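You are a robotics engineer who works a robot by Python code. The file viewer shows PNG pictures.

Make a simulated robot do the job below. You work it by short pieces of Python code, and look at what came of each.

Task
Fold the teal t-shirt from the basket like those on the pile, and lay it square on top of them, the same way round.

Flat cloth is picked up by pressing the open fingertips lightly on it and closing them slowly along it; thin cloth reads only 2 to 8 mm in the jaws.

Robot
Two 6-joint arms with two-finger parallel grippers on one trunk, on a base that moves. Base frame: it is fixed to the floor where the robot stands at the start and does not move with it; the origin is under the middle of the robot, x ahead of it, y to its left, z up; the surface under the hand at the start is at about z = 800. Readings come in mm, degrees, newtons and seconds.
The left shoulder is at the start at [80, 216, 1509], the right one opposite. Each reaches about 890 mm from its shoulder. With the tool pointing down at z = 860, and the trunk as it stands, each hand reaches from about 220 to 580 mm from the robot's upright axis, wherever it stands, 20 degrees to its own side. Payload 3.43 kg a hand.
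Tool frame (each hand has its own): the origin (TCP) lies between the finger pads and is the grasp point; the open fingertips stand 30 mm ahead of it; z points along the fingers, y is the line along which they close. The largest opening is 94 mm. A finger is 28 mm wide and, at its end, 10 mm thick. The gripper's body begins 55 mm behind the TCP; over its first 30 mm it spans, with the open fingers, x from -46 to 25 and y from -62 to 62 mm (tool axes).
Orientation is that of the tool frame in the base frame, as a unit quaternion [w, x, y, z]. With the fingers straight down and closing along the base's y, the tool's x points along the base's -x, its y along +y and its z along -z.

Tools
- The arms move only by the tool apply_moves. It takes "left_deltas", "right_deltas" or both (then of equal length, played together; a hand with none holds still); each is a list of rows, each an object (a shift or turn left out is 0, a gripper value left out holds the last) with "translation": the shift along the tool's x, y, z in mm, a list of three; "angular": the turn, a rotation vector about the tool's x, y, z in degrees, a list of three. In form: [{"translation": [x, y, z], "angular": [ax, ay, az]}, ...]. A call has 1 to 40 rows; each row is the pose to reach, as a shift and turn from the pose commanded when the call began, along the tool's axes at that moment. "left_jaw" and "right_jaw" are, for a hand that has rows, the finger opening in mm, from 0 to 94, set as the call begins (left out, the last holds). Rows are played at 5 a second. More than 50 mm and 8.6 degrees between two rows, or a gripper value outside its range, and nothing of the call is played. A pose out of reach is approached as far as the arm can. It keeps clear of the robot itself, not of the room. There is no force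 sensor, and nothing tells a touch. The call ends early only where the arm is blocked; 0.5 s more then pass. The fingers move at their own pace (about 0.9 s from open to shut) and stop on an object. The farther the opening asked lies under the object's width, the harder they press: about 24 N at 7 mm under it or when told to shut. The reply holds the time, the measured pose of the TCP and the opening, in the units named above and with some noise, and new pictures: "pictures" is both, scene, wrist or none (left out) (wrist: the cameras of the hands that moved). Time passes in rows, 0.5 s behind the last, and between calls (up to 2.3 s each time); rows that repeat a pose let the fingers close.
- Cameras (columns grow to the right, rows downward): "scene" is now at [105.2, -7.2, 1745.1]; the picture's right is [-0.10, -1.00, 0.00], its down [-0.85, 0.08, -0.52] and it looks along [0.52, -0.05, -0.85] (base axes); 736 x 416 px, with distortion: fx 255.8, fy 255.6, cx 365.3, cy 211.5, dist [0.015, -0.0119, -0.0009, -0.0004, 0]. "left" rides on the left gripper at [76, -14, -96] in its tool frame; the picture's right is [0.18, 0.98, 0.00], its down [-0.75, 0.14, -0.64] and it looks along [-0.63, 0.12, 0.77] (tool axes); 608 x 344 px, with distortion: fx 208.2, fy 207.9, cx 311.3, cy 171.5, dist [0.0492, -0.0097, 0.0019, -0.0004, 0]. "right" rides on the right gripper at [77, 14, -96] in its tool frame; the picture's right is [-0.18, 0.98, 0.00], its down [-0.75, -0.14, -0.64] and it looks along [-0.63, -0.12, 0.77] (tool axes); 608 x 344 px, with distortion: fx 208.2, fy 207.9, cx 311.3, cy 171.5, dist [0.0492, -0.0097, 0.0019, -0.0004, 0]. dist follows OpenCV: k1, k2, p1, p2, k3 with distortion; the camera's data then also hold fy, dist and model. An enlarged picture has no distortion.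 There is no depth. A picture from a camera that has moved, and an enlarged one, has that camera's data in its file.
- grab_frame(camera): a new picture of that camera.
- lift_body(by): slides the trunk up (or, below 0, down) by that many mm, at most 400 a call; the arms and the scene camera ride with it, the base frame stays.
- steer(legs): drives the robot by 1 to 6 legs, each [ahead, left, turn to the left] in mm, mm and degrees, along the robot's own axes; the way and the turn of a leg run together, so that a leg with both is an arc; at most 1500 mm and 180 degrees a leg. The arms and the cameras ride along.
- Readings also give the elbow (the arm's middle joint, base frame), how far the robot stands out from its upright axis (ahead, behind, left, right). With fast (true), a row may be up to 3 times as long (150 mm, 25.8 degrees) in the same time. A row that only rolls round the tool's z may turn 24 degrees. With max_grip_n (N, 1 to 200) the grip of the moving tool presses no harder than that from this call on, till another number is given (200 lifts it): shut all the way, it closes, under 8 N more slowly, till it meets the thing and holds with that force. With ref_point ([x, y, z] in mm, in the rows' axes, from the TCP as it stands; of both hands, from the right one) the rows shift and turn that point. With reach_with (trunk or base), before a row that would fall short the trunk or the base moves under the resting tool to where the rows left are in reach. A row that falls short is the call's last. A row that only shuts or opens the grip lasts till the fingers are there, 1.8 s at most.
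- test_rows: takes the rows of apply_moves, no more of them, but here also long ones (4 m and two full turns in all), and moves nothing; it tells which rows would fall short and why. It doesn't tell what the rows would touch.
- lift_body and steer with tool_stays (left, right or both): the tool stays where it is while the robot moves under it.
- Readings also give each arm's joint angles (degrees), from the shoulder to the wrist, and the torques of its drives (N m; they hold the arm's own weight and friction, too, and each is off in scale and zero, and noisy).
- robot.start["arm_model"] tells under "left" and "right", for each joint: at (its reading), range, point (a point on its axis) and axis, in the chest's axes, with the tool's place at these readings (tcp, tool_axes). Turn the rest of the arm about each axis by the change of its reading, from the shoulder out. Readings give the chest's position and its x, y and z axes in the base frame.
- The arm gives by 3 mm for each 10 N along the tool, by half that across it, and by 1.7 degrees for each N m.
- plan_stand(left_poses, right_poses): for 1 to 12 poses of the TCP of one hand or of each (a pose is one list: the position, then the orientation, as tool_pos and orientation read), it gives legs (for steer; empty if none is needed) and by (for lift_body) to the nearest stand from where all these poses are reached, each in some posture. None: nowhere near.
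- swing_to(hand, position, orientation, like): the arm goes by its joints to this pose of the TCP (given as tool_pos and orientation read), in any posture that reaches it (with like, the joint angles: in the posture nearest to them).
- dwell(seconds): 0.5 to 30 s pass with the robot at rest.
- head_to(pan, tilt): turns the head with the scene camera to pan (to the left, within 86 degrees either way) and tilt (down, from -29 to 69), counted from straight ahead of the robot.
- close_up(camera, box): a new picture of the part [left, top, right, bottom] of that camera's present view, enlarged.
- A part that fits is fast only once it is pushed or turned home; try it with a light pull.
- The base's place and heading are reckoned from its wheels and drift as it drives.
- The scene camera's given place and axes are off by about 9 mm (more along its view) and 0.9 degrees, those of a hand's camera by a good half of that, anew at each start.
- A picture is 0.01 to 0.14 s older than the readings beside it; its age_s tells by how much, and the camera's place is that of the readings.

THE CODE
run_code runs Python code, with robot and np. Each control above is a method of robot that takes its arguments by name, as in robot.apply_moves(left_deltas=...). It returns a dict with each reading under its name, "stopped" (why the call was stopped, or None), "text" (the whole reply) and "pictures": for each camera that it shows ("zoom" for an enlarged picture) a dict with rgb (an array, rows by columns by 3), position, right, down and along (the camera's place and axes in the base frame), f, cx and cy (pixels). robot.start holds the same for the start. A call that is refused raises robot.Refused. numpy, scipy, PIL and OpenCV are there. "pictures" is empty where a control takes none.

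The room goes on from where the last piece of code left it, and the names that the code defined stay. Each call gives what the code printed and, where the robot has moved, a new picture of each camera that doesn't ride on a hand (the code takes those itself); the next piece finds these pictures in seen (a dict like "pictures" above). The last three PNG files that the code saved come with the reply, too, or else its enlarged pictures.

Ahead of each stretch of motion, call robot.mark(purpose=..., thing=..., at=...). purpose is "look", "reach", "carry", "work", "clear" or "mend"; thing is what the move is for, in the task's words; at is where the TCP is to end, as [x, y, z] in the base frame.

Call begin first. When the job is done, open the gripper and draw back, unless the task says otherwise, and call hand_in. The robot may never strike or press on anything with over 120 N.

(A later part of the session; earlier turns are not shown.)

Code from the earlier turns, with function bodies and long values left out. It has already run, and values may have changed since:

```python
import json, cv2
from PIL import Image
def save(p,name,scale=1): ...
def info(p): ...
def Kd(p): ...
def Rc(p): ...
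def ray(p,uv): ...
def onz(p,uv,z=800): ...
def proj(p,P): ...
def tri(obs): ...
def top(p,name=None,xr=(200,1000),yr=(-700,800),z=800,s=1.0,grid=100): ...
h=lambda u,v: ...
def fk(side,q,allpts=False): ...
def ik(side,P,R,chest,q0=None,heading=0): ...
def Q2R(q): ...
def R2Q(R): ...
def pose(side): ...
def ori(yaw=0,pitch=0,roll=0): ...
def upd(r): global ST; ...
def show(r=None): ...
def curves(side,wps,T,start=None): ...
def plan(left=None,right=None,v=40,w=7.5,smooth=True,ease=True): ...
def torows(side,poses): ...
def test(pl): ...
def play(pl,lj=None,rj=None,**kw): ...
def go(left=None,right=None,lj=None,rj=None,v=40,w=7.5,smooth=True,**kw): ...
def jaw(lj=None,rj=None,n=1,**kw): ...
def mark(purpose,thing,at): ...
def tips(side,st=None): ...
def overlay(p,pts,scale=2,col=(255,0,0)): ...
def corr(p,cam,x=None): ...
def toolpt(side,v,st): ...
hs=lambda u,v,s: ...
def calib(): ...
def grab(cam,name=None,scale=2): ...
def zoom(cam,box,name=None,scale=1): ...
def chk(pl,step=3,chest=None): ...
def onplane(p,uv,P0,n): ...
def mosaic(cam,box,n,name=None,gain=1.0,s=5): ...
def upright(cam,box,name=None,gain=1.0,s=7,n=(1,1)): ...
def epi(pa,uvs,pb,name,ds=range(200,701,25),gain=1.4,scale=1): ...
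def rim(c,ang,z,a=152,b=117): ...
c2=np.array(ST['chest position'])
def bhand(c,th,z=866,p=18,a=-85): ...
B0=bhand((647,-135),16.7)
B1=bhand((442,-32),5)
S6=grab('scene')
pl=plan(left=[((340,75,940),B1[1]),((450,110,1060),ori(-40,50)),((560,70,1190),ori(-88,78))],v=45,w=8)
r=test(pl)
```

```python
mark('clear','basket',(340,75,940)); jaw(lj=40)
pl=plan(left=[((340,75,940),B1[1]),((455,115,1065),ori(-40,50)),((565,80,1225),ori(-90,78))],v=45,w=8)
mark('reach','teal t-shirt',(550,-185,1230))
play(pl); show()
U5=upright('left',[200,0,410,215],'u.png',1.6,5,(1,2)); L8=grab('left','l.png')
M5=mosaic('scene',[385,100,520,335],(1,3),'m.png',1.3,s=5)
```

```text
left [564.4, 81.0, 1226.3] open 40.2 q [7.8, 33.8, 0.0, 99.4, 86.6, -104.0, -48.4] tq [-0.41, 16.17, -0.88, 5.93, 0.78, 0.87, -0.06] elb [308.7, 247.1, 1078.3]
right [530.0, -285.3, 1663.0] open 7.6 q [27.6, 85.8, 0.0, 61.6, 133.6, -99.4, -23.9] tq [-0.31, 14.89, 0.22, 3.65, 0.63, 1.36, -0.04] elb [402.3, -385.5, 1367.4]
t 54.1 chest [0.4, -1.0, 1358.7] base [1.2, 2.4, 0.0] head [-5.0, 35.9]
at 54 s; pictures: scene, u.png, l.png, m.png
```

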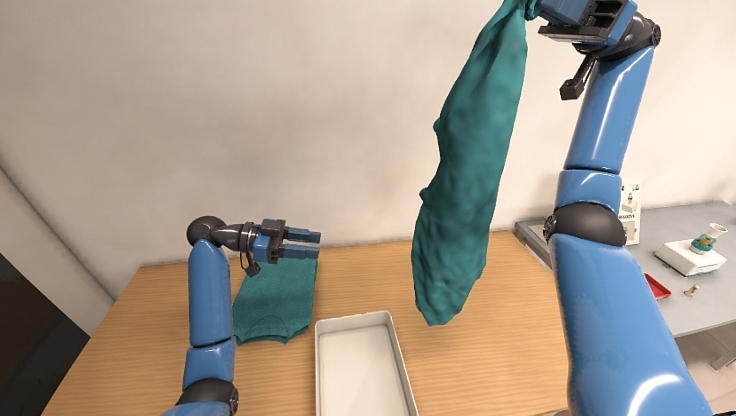

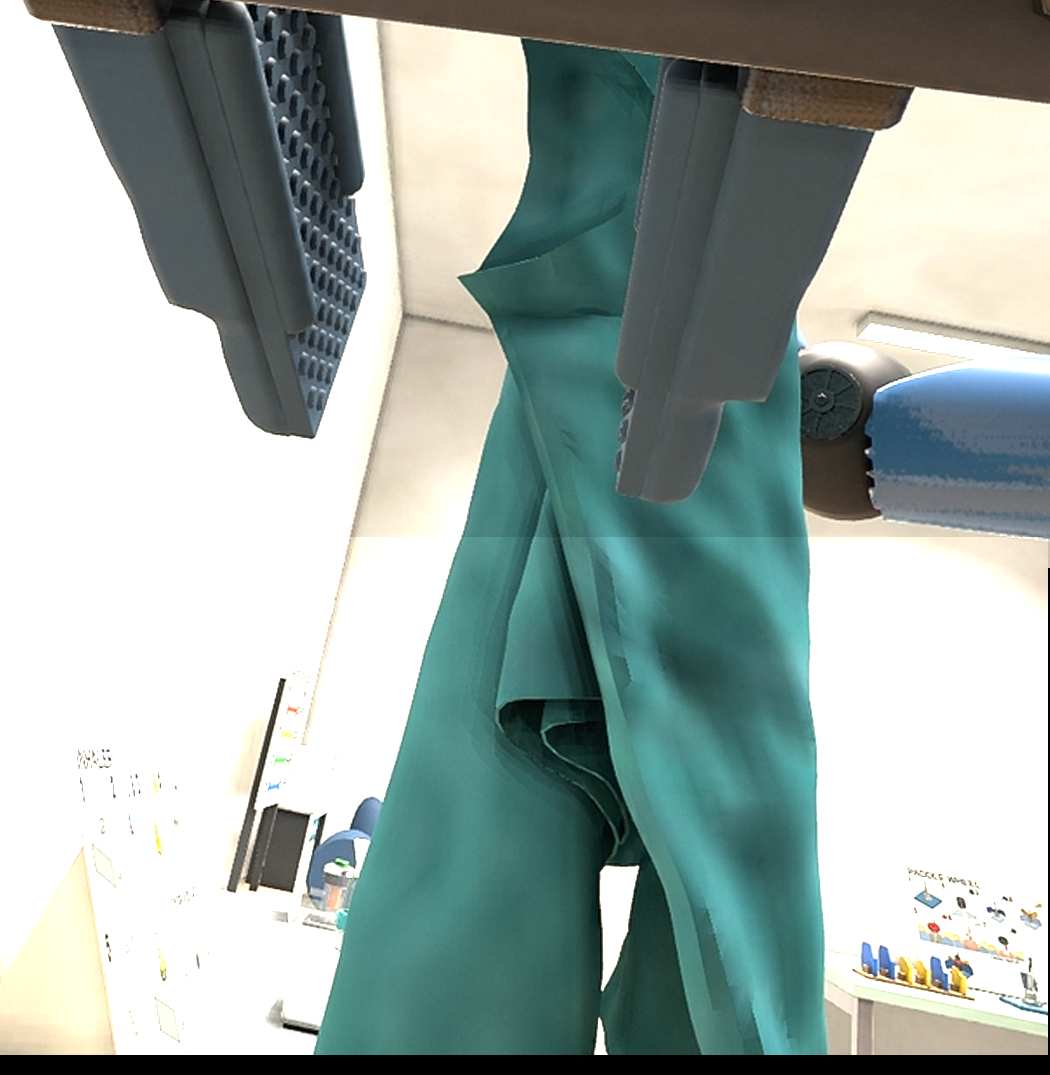

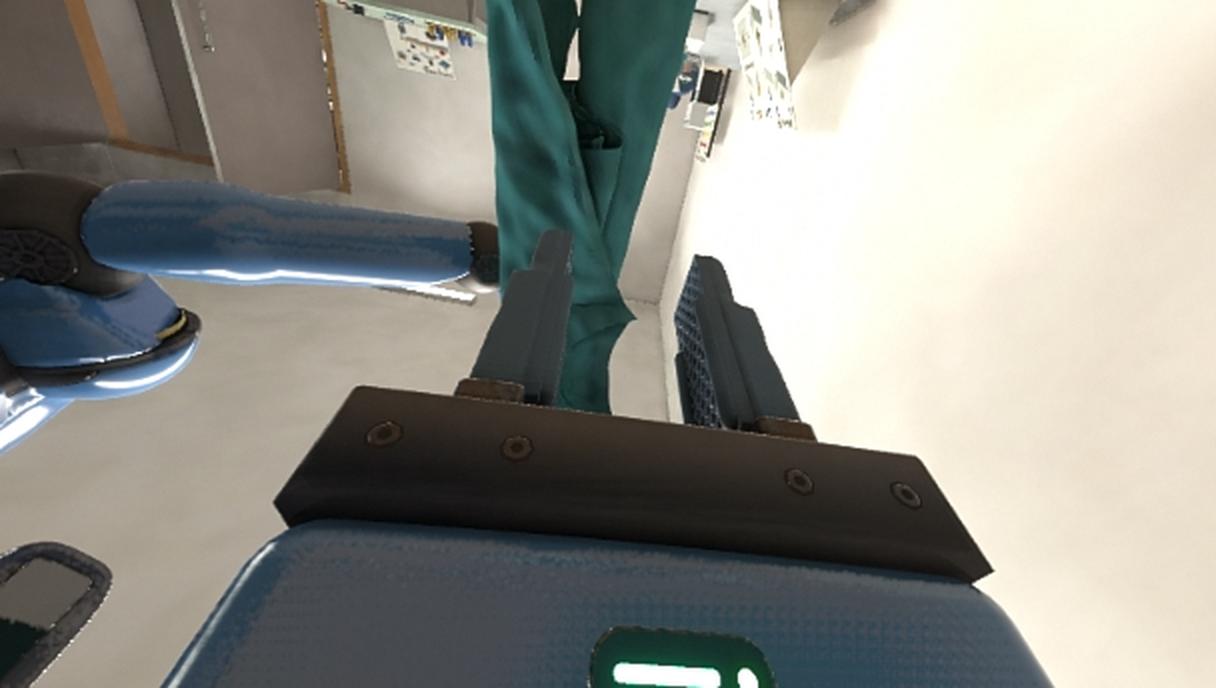

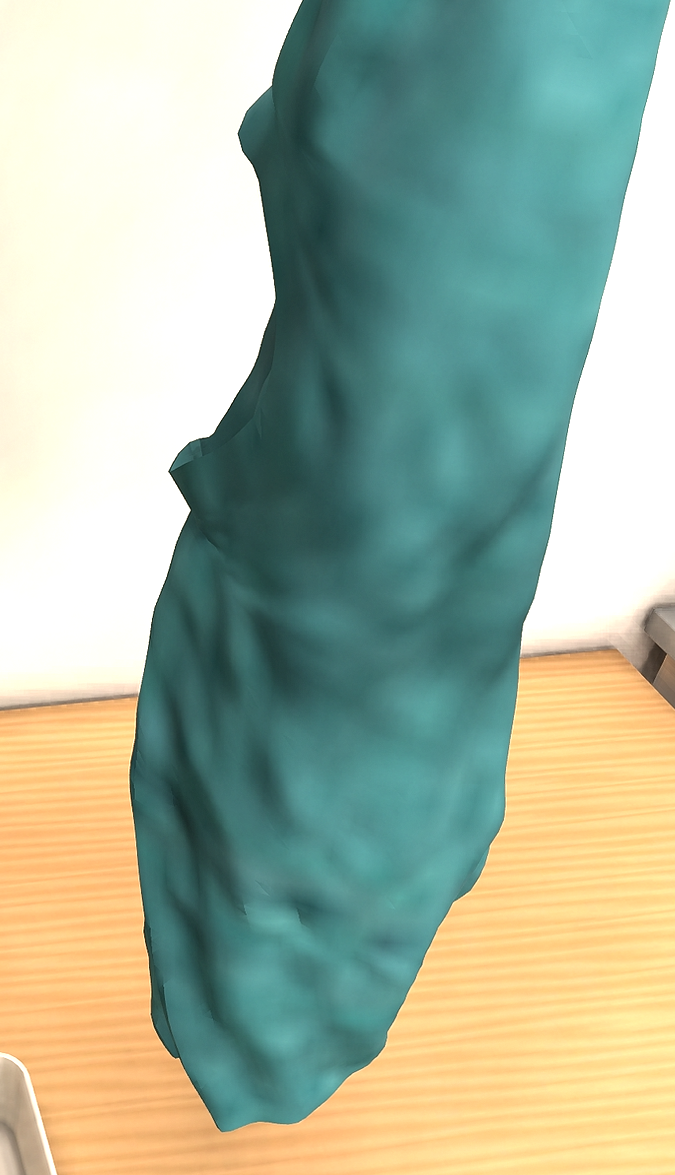

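```python
jaw(lj=94)
U6=upright('left',[235,130,335,215],'u.png',1.8,10,(1,1))
M6=mosaic('scene',[405,95,475,215],(1,2),'m.png',2.0,s=9)
print(tri([(U5,(458,277)),(M5,(170,470))]))
```

```text
(array([ 601.59061531, -175.3024886 , 1331.1932296 ]), [2.4, 2.4])
at 55 s; pictures: scene, u.png, m.png
```

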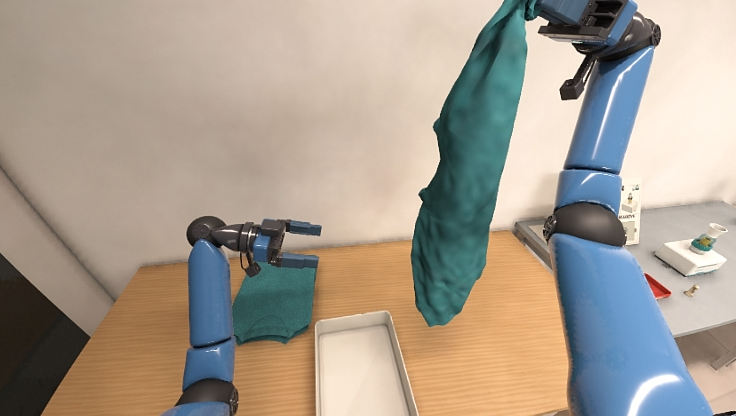

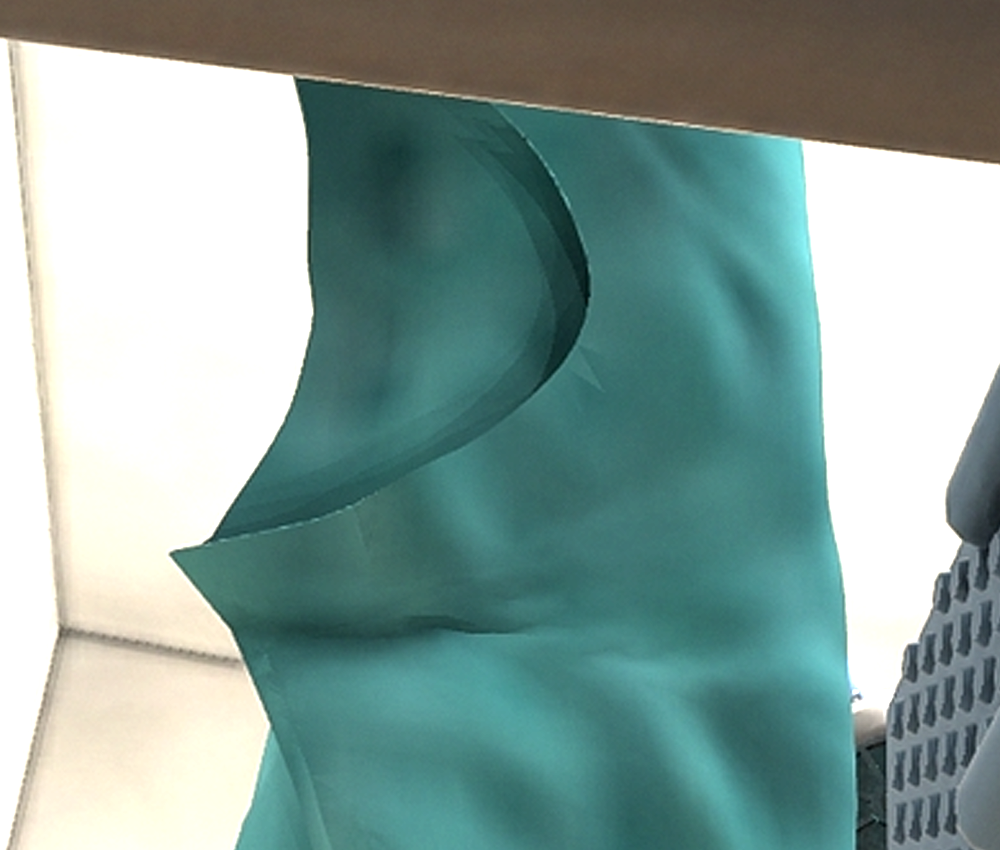

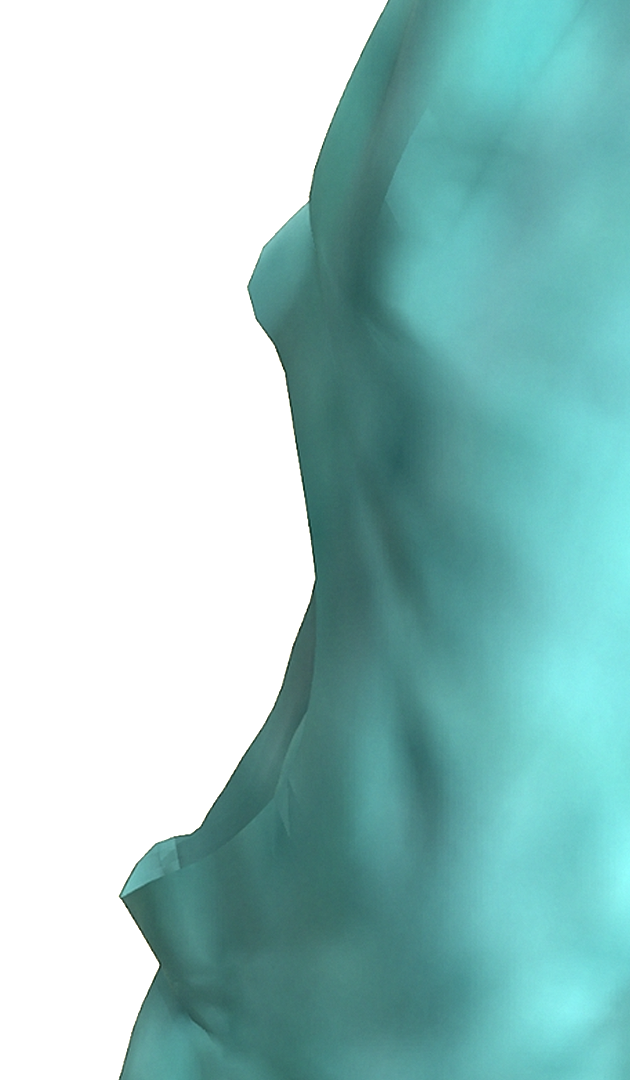

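```python
pl=plan(left=[((540,110,1400),ori(-97,82)),((520,100,1530),ori(-105,85))],right=[((475,-205,1665),ori(116,103)),((425,-140,1665),ori(125,103))],v=35,w=7); chk(pl,5); r=test(pl)
if 'every row' in r['text']:
    mark('reach','teal t-shirt',(470,-70,1570)); play(pl); upd(robot.head_to(pan=-10,tilt=22)); show()
    U7=upright('left',[160,0,460,215],'u.png',1.4,4,(2,2)); S7=grab('scene','s.png')
```

```text
left 0 [ 562.   86. 1243.] [   8.4   35.4    0.    99.8   88.2 -104.7  -46.1] 0.0 [ 318.  250. 1085.]
left 5 [ 538.  110. 1411.] [  11.2   53.9    0.    98.4  103.3 -105.6  -27.2] 0.0 [ 389.  276. 1175.]
left 9 [ 520.  100. 1530.] [   9.5   69.1    0.    90.   111.4 -103.2  -19.5] 0.0 [ 427.  273. 1264.]
right 0 [ 525. -278. 1663.] [ 26.8  85.1   0.   63.4 134.  -98.7 -22.9] 0.0 [ 405. -381. 1365.]
right 5 [ 471. -200. 1665.] [ 18.5  80.1   0.   79.7 136.7 -91.6 -14. ] 0.0 [ 425. -332. 1333.]
right 9 [ 425. -140. 1665.] [ 10.7  77.6   0.   89.7 137.  -86.2  -8.8] 0.0 [ 436. -284. 1317.]
10 rows: every row is in reach
left [520.7, 100.8, 1527.1] open 94.0 q [9.4, 68.8, 0.0, 90.3, 111.3, -103.2, -19.6] tq [-0.48, 19.87, -0.9, 2.95, 0.45, 1.14, -0.13] elb [428.6, 274.8, 1263.8]
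right [425.9, -140.5, 1665.4] open 7.4 q [10.8, 77.8, 0.0, 89.5, 136.9, -86.5, -9.0] tq [-0.62, 12.66, -0.03, 1.55, 0.26, 1.48, -0.01] elb [438.5, -284.3, 1318.6]
t 59.1 chest [0.5, -0.9, 1358.7] base [1.2, 2.4, 0.0] head [-10.1, 21.9]
at 63 s; pictures: scene, u.png, s.png
```

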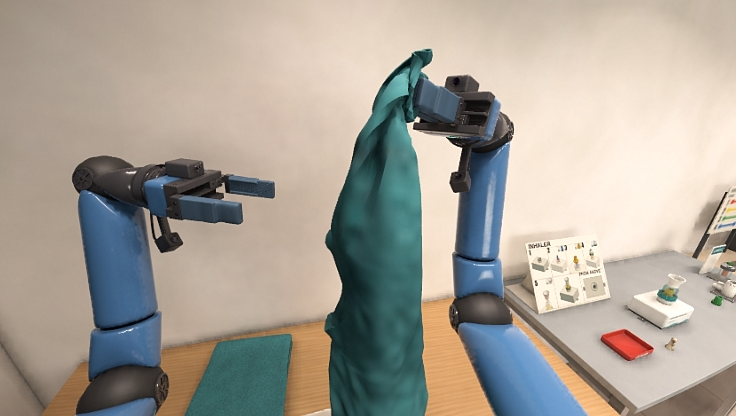

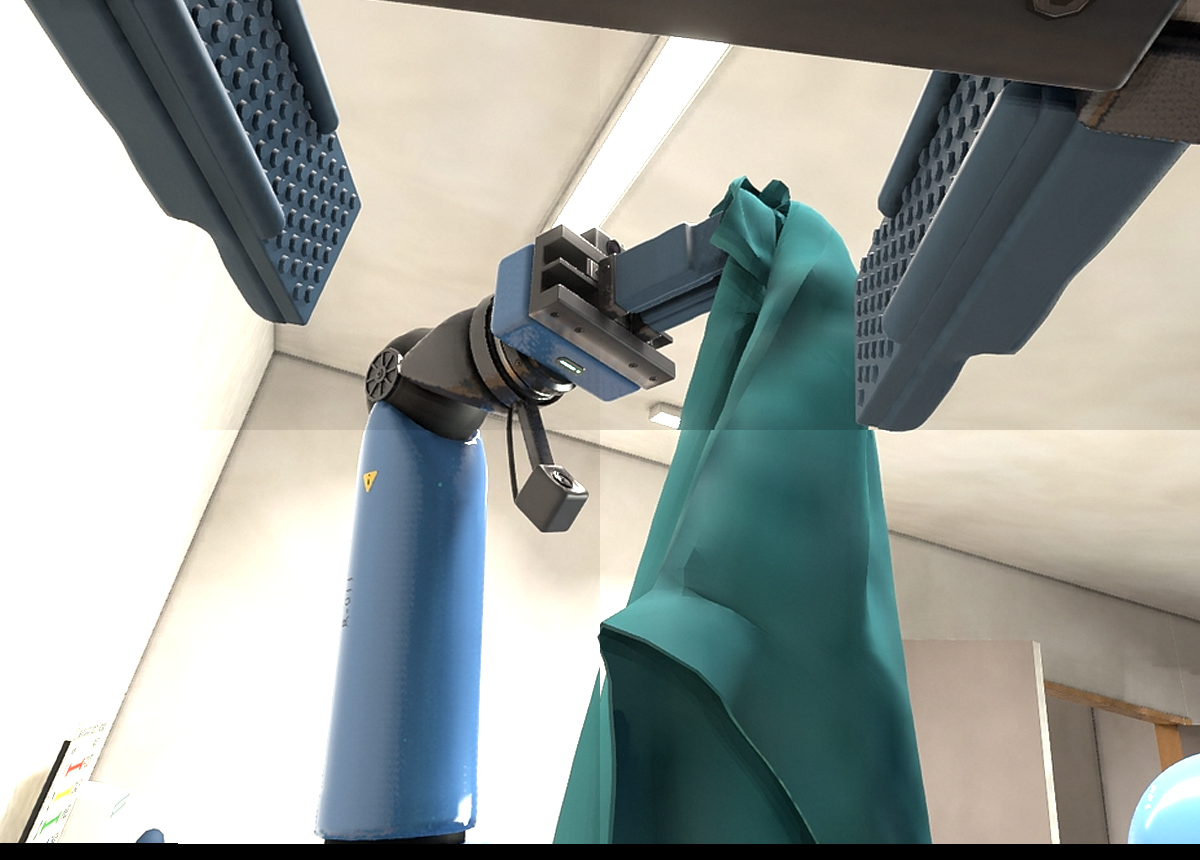

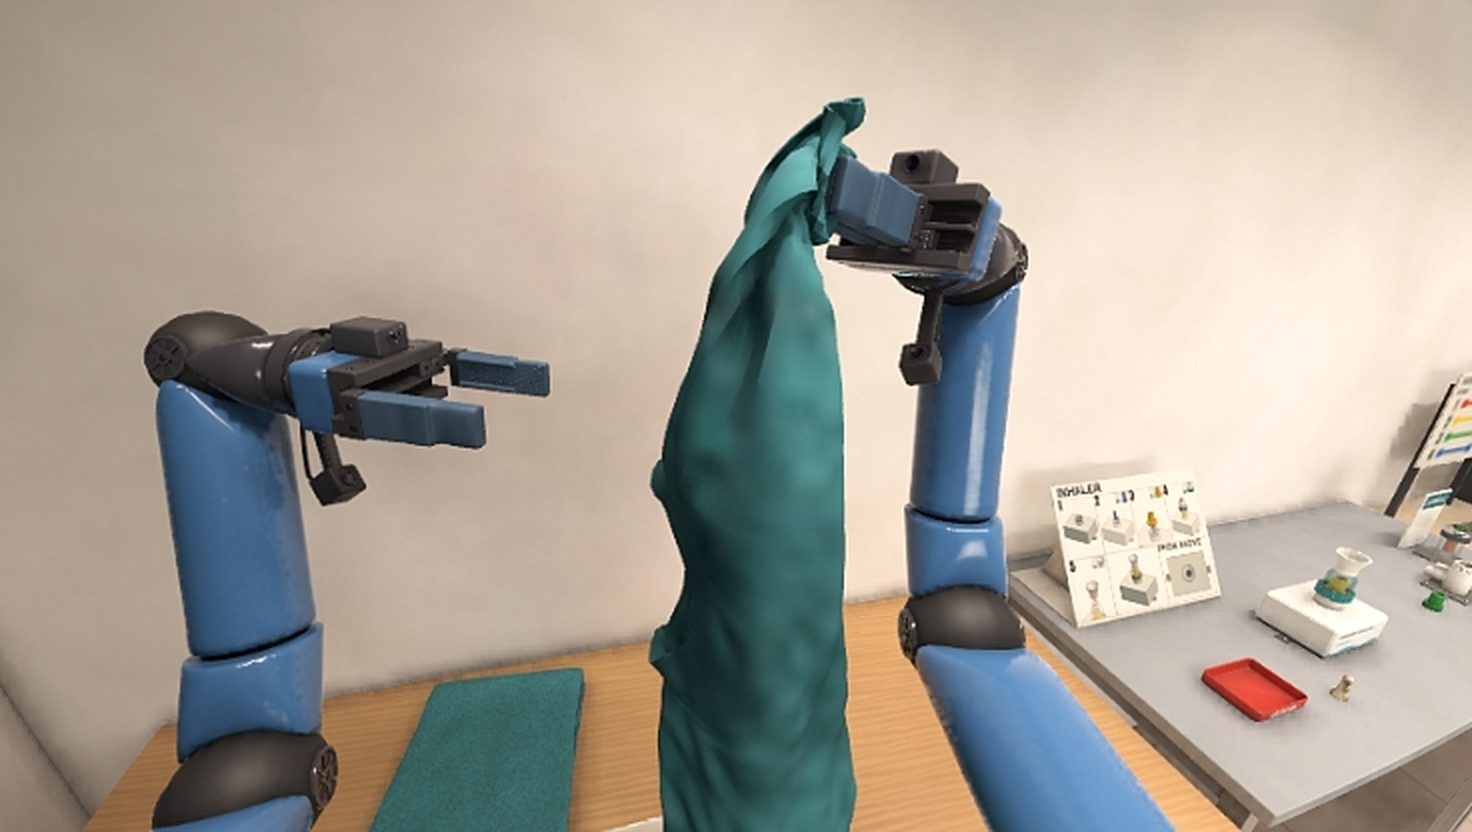

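```python
U8=upright('left',[225,20,335,180],'u.png',1.7,7,(1,1))
M8=mosaic('scene',[305,35,445,345],(1,3),'m.png',1.4,s=4)
U9=upright('right',[150,0,400,150],'u2.png',2.0,4,(1,1))
print(tri([(U7,(600,628)),(S7,h(652,484))]))
```

```text
(array([ 474.37546246,  -24.14112976, 1479.19628803]), [8.4, 8.4])
at 63 s; pictures: u.png, m.png, u2.png
```

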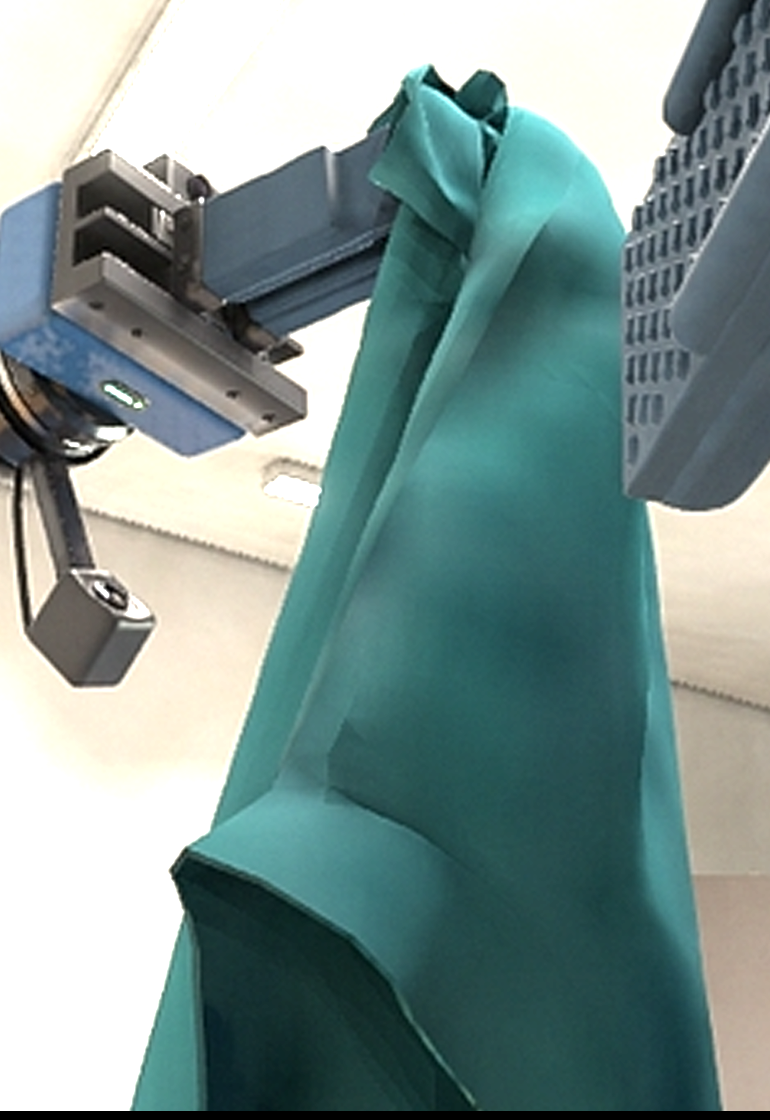

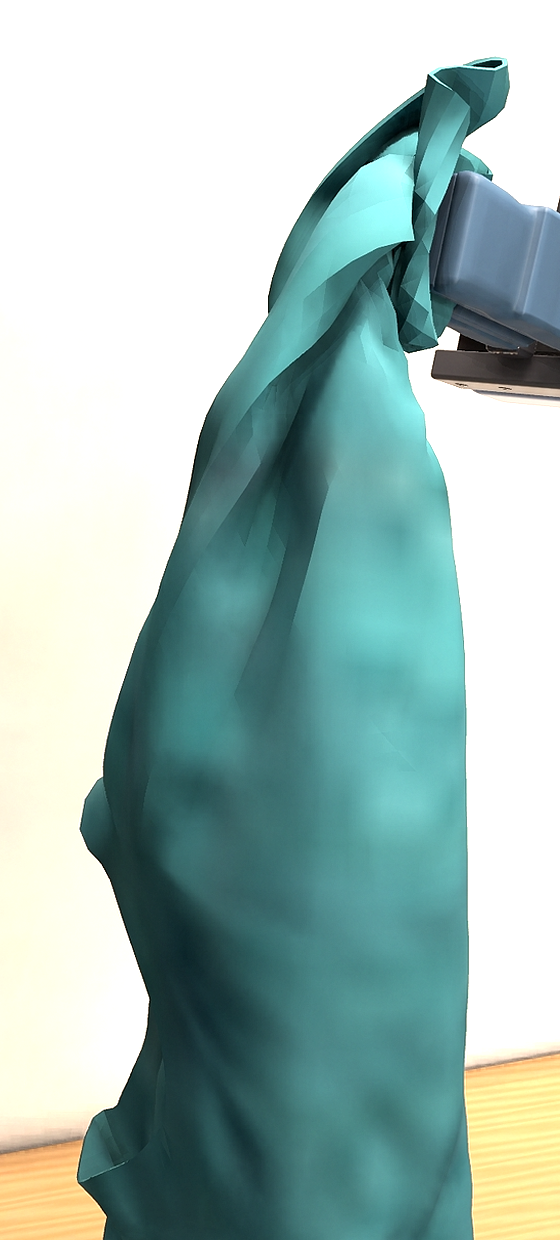

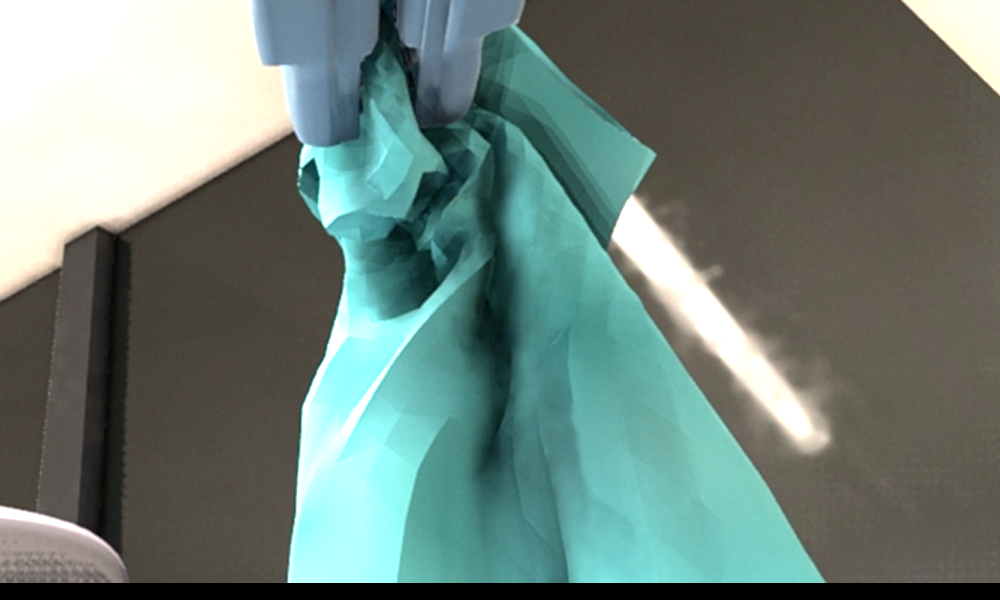

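```python
print('tip',tri([(U8,(173,872)),(M8,(82,830))]))
print('sleeve corner',tri([(U8,(370,177)),(U9,(656,153))]))
print(U8['position'],M8['position'],U9['position'])
epi(U8,[(173,872),(280,785),(345,580),(420,400),(475,240),(270,650)],M8,'m.png',ds=range(180,381,10))
```

```text
tip (array([ 474.64661811,  -23.75955291, 1477.36273108]), [8.0, 8.0])
sleeve corner (array([ 441.00824063,  -89.7959523 , 1645.63874215]), [0.9, 0.9])
[ 532.52752966  203.23606779 1461.06621682] [ 129.85761766  -20.38547699 1656.23396645] [ 457.43185228 -214.09066351 1572.81863123]
0 (173, 872) [(200, (486, 9, 1480)), (300, (463, -87, 1490))]
1 (280, 785) [(200, (475, 13, 1492)), (300, (447, -80, 1507))]
2 (345, 580) [(200, (472, 20, 1516)), (300, (442, -70, 1544))]
3 (420, 400) [(200, (468, 30, 1538)), (300, (436, -55, 1577))]
4 (475, 240) [(200, (466, 41, 1558)), (300, (434, -39, 1607))]
5 (270, 650) [(200, (480, 15, 1507)), (300, (453, -77, 1530))]
at 63 s; pictures: m.png
```

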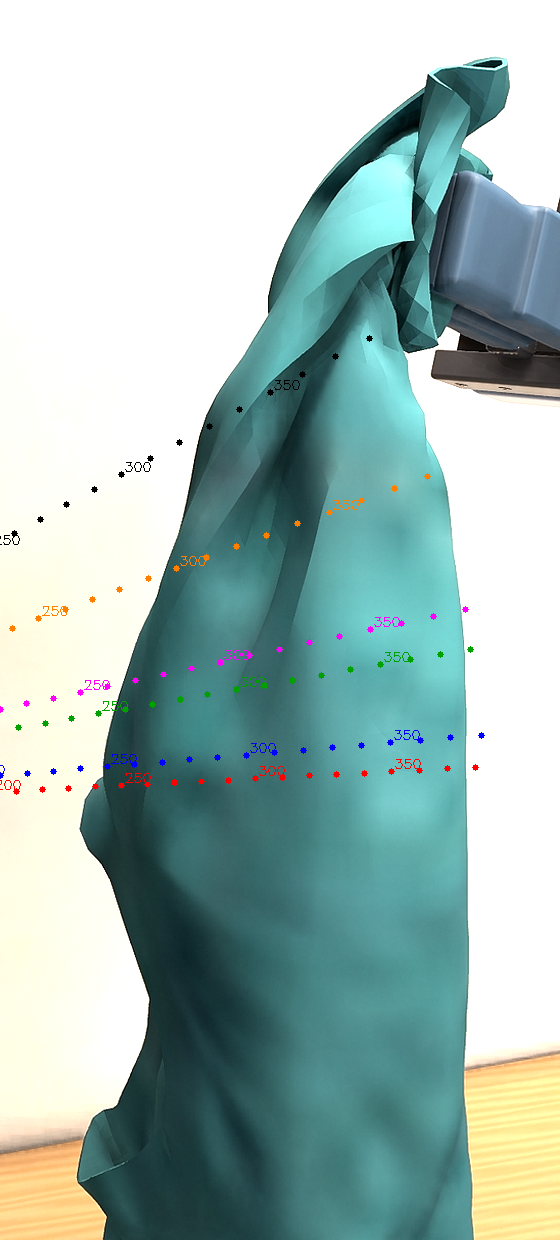

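```python
def teal(p):
    hsv=cv2.cvtColor(np.ascontiguousarray(p['rgb']),cv2.COLOR_RGB2HSV).astype(int)
    return (hsv[...,0]>70)&(hsv[...,0]<98)&(hsv[...,1]>60)
def hull(ps,zs,xr,yr,name,s=2.5,pts=()):
    ims=[]
    for z in zs:
        acc=None; ch=[]
        for p in ps:
            q=dict(p); m=teal(p).astype(np.uint8)*200+55; q['rgb']=np.dstack([m]*3)
            a=top(q,None,xr,yr,z,s,0)[...,0]; a=np.where(a<20,150,a); ch.append(a)
        while len(ch)<3: ch.append(ch[0])
        im=np.dstack(ch[:3]).astype(np.uint8).copy()
        for x in range(int(np.ceil(xr[0]/25)*25),xr[1],25):
            r=int((xr[1]-x)*s); cv2.line(im,(0,r),(im.shape[1],r),(90,90,90),1); cv2.putText(im,str(x),(2,r-2),0,0.4,(0,0,0),1)
        for y in range(int(np.ceil(yr[0]/25)*25),yr[1],25):
            c=int((yr[1]-y)*s); cv2.line(im,(c,0),(c,im.shape[0]),(90,90,90),1); cv2.putText(im,str(y),(c+2,12),0,0.4,(0,0,0),1)
        cv2.putText(im,'z=%d'%z,(60,im.shape[0]-10),0,0.7,(0,0,0),2)
        ims.append(im)
    n=len(ims)//2
    Image.fromarray(np.vstack([np.hstack(ims[:n]),np.hstack(ims[n:])])).save(name)
hull([M8,U7,U9],[1640,1620,1600,1580,1550,1510],(340,510),(-180,0),'t1.png')
Image.fromarray(overlay(S7,np.vstack([tips('left'),tips('right')]))).save('s.png')
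```

```text
at 63 s; pictures: t1.png, s.png
```

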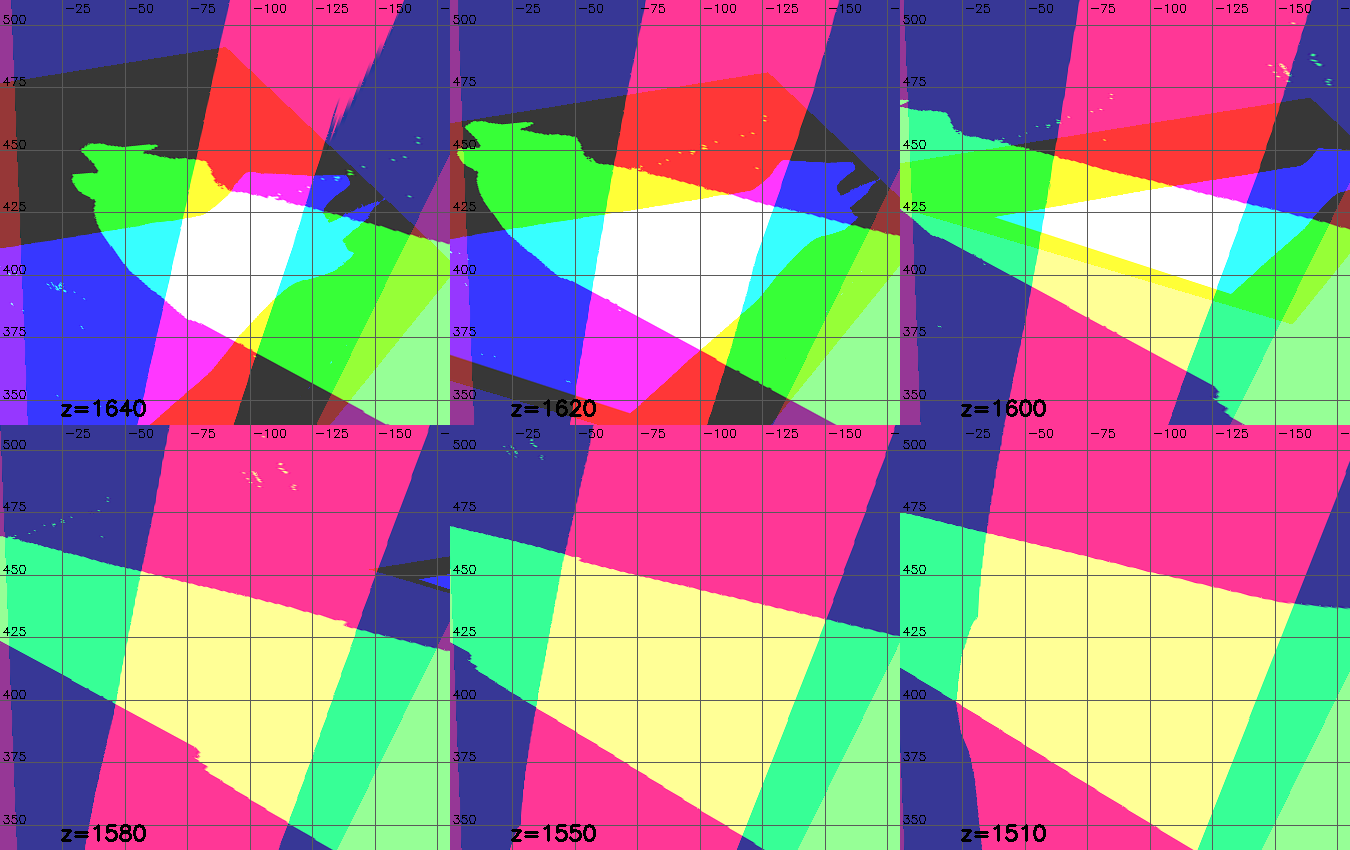

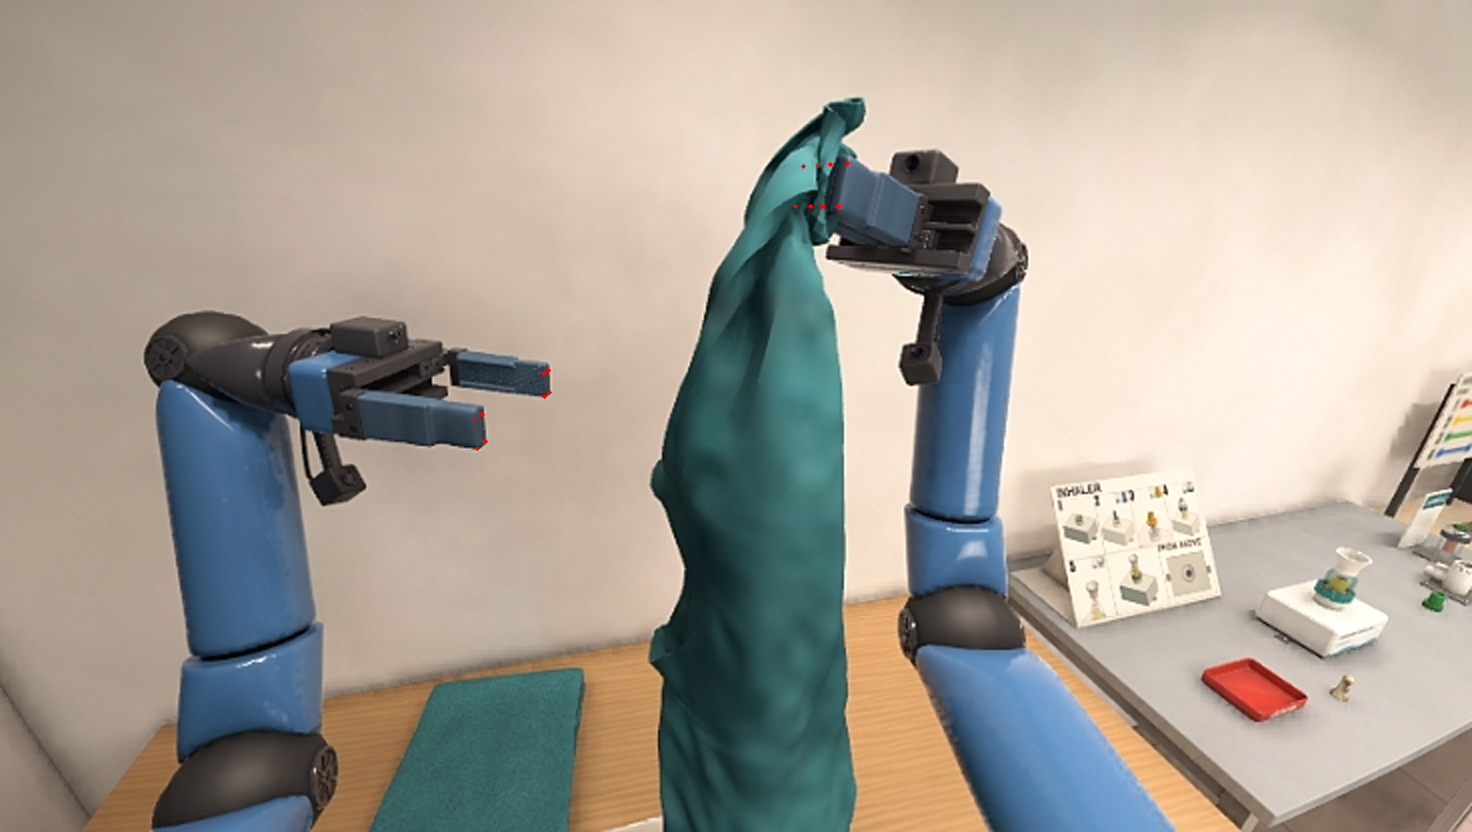

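```python
Rl=ori(-118,90); zt=Rl[:,2]; G1=np.array([412,-80,1595.])-30*zt
pl=plan(left=[(G1-75*zt,Rl)],v=35); test(pl); play(pl); show()
U10=upright('left',[200,0,420,215],'u.png',1.5,5,(1,1))
```

```text
5 rows: every row is in reach
left [460.2, 11.9, 1595.4] open 94.0 q [-2.7, 74.4, 0.0, 90.9, 114.4, -96.2, -13.4] tq [-0.67, 19.05, -0.87, 2.45, 0.34, 1.16, -0.11] elb [438.2, 199.9, 1296.5]
right [425.1, -139.0, 1665.9] open 7.4 q [10.8, 77.8, 0.0, 89.5, 136.9, -86.5, -9.0] tq [-0.43, 13.04, 0.39, 1.4, 0.23, 1.5, -0.07] elb [438.5, -284.3, 1318.6]
t 64.3 chest [0.4, -0.3, 1358.7] base [1.2, 2.4, 0.0] head [-10.1, 21.9]
at 65 s; pictures: scene, u.png
```

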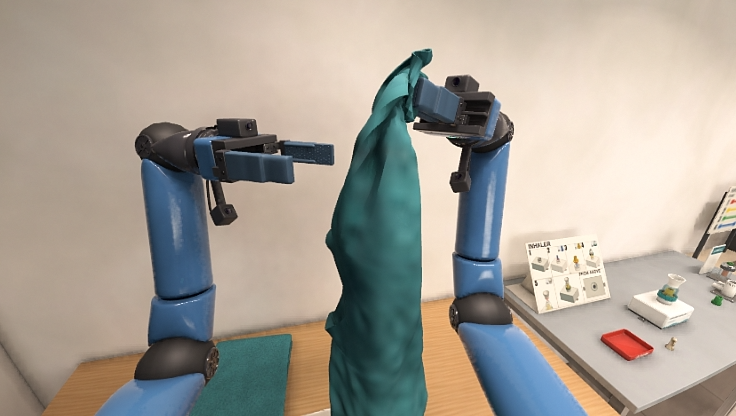

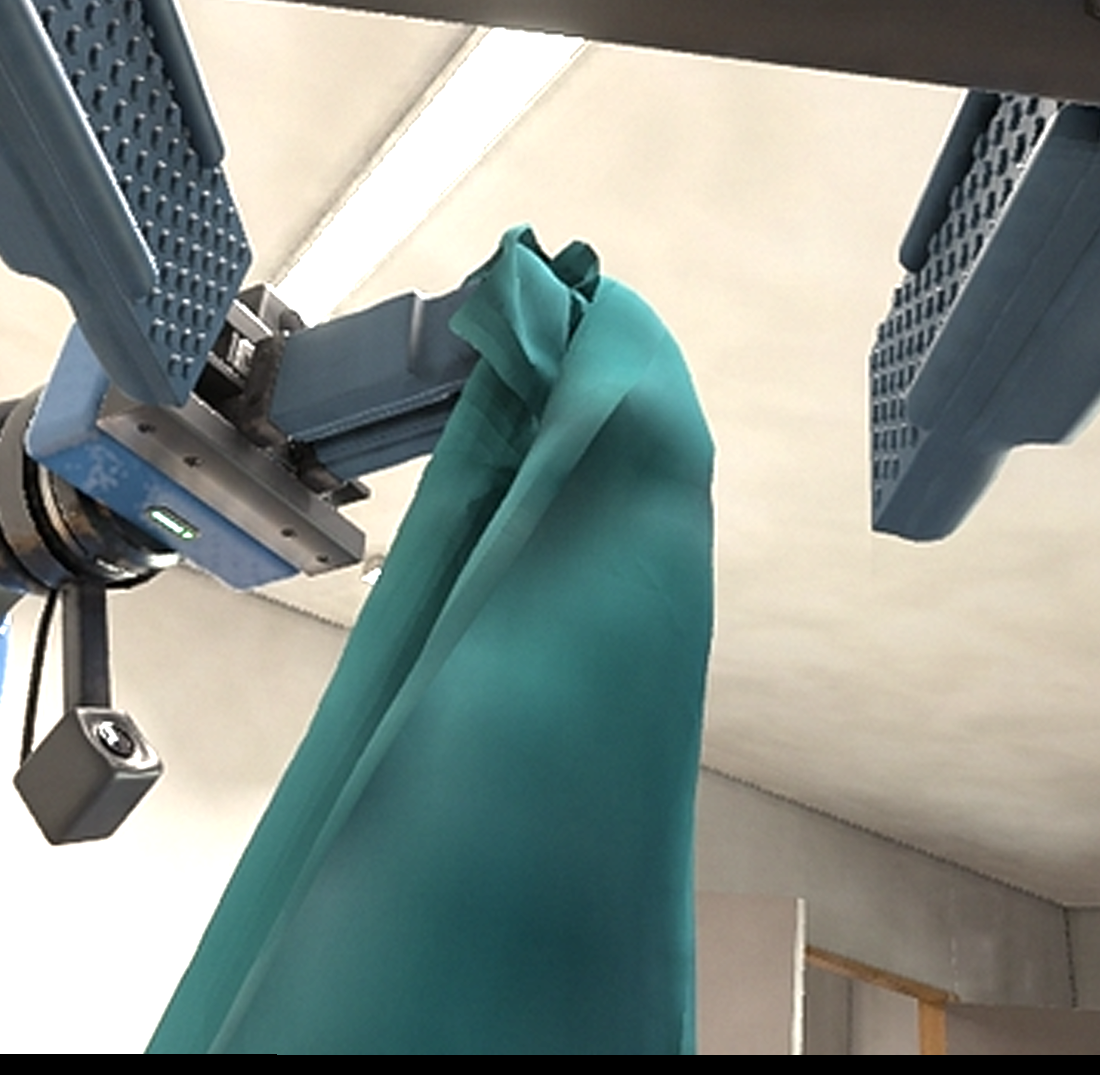

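```python
go(left=[(G1+4*zt,Rl)],v=25)
U11=upright('left',[200,0,420,215],'u.png',1.5,4,(1,1))
M9=mosaic('scene',[305,35,445,245],(1,2),'m.png',1.4,s=4)
```

```text
at 66 s; pictures: scene, u.png, m.png
```

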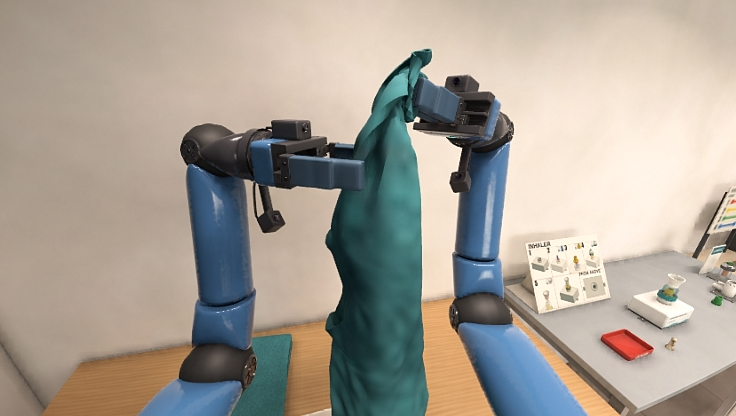

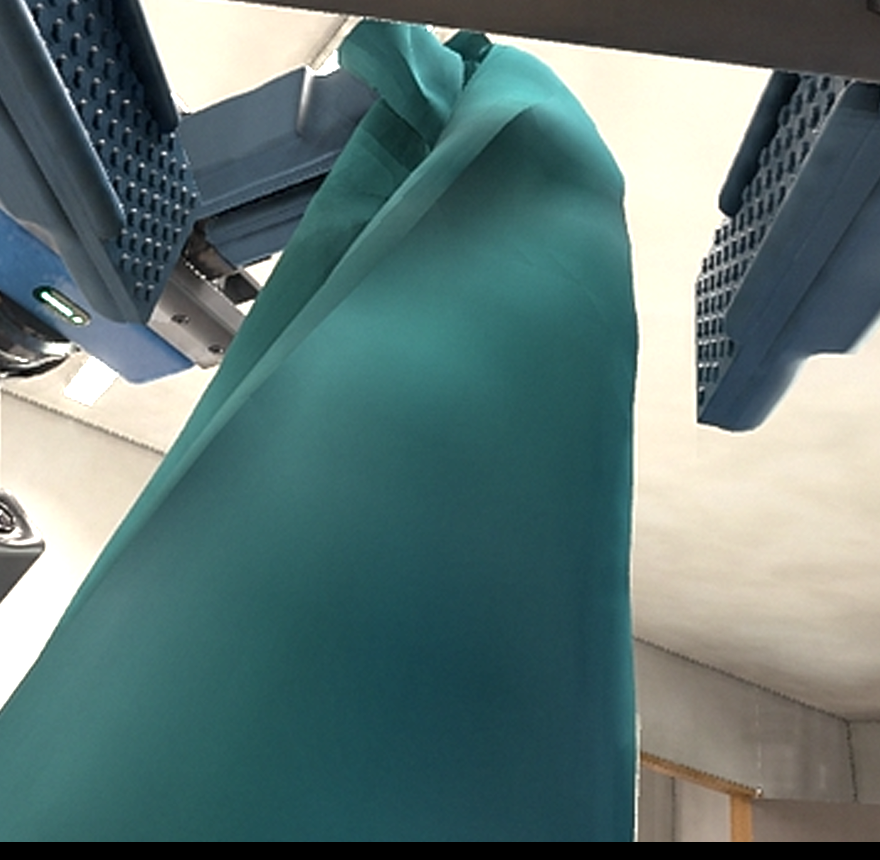

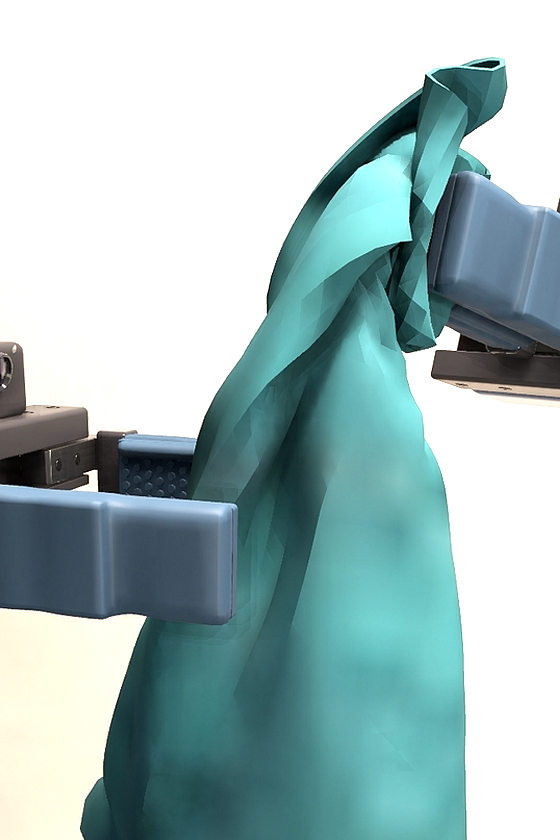

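```python
jaw(lj=0); show()
U11=upright('left',[200,0,420,215],'u.png',1.5,4,(1,1))
M9=mosaic('scene',[305,35,445,245],(1,2),'m.png',1.4,s=4)
U9=upright('right',[150,0,450,150],'u2.png',2.0,3,(1,1))
```

```text
left [425.0, -57.4, 1595.5] open 6.8 q [-11.9, 73.3, 0.0, 96.6, 106.0, -92.8, -9.9] tq [-0.33, 19.44, -0.92, 1.95, 0.21, 1.22, -0.07] elb [429.2, 141.1, 1289.9]
right [426.7, -140.8, 1665.3] open 7.4 q [10.8, 77.8, 0.0, 89.5, 136.9, -86.5, -9.0] tq [-0.34, 13.05, -0.11, 1.41, 0.28, 1.57, 0.01] elb [438.5, -284.3, 1318.6]
t 69.5 chest [0.6, -1.1, 1358.7] base [1.2, 2.4, 0.0] head [-10.1, 21.9]
at 72 s; pictures: scene, u.png, m.png, u2.png
```

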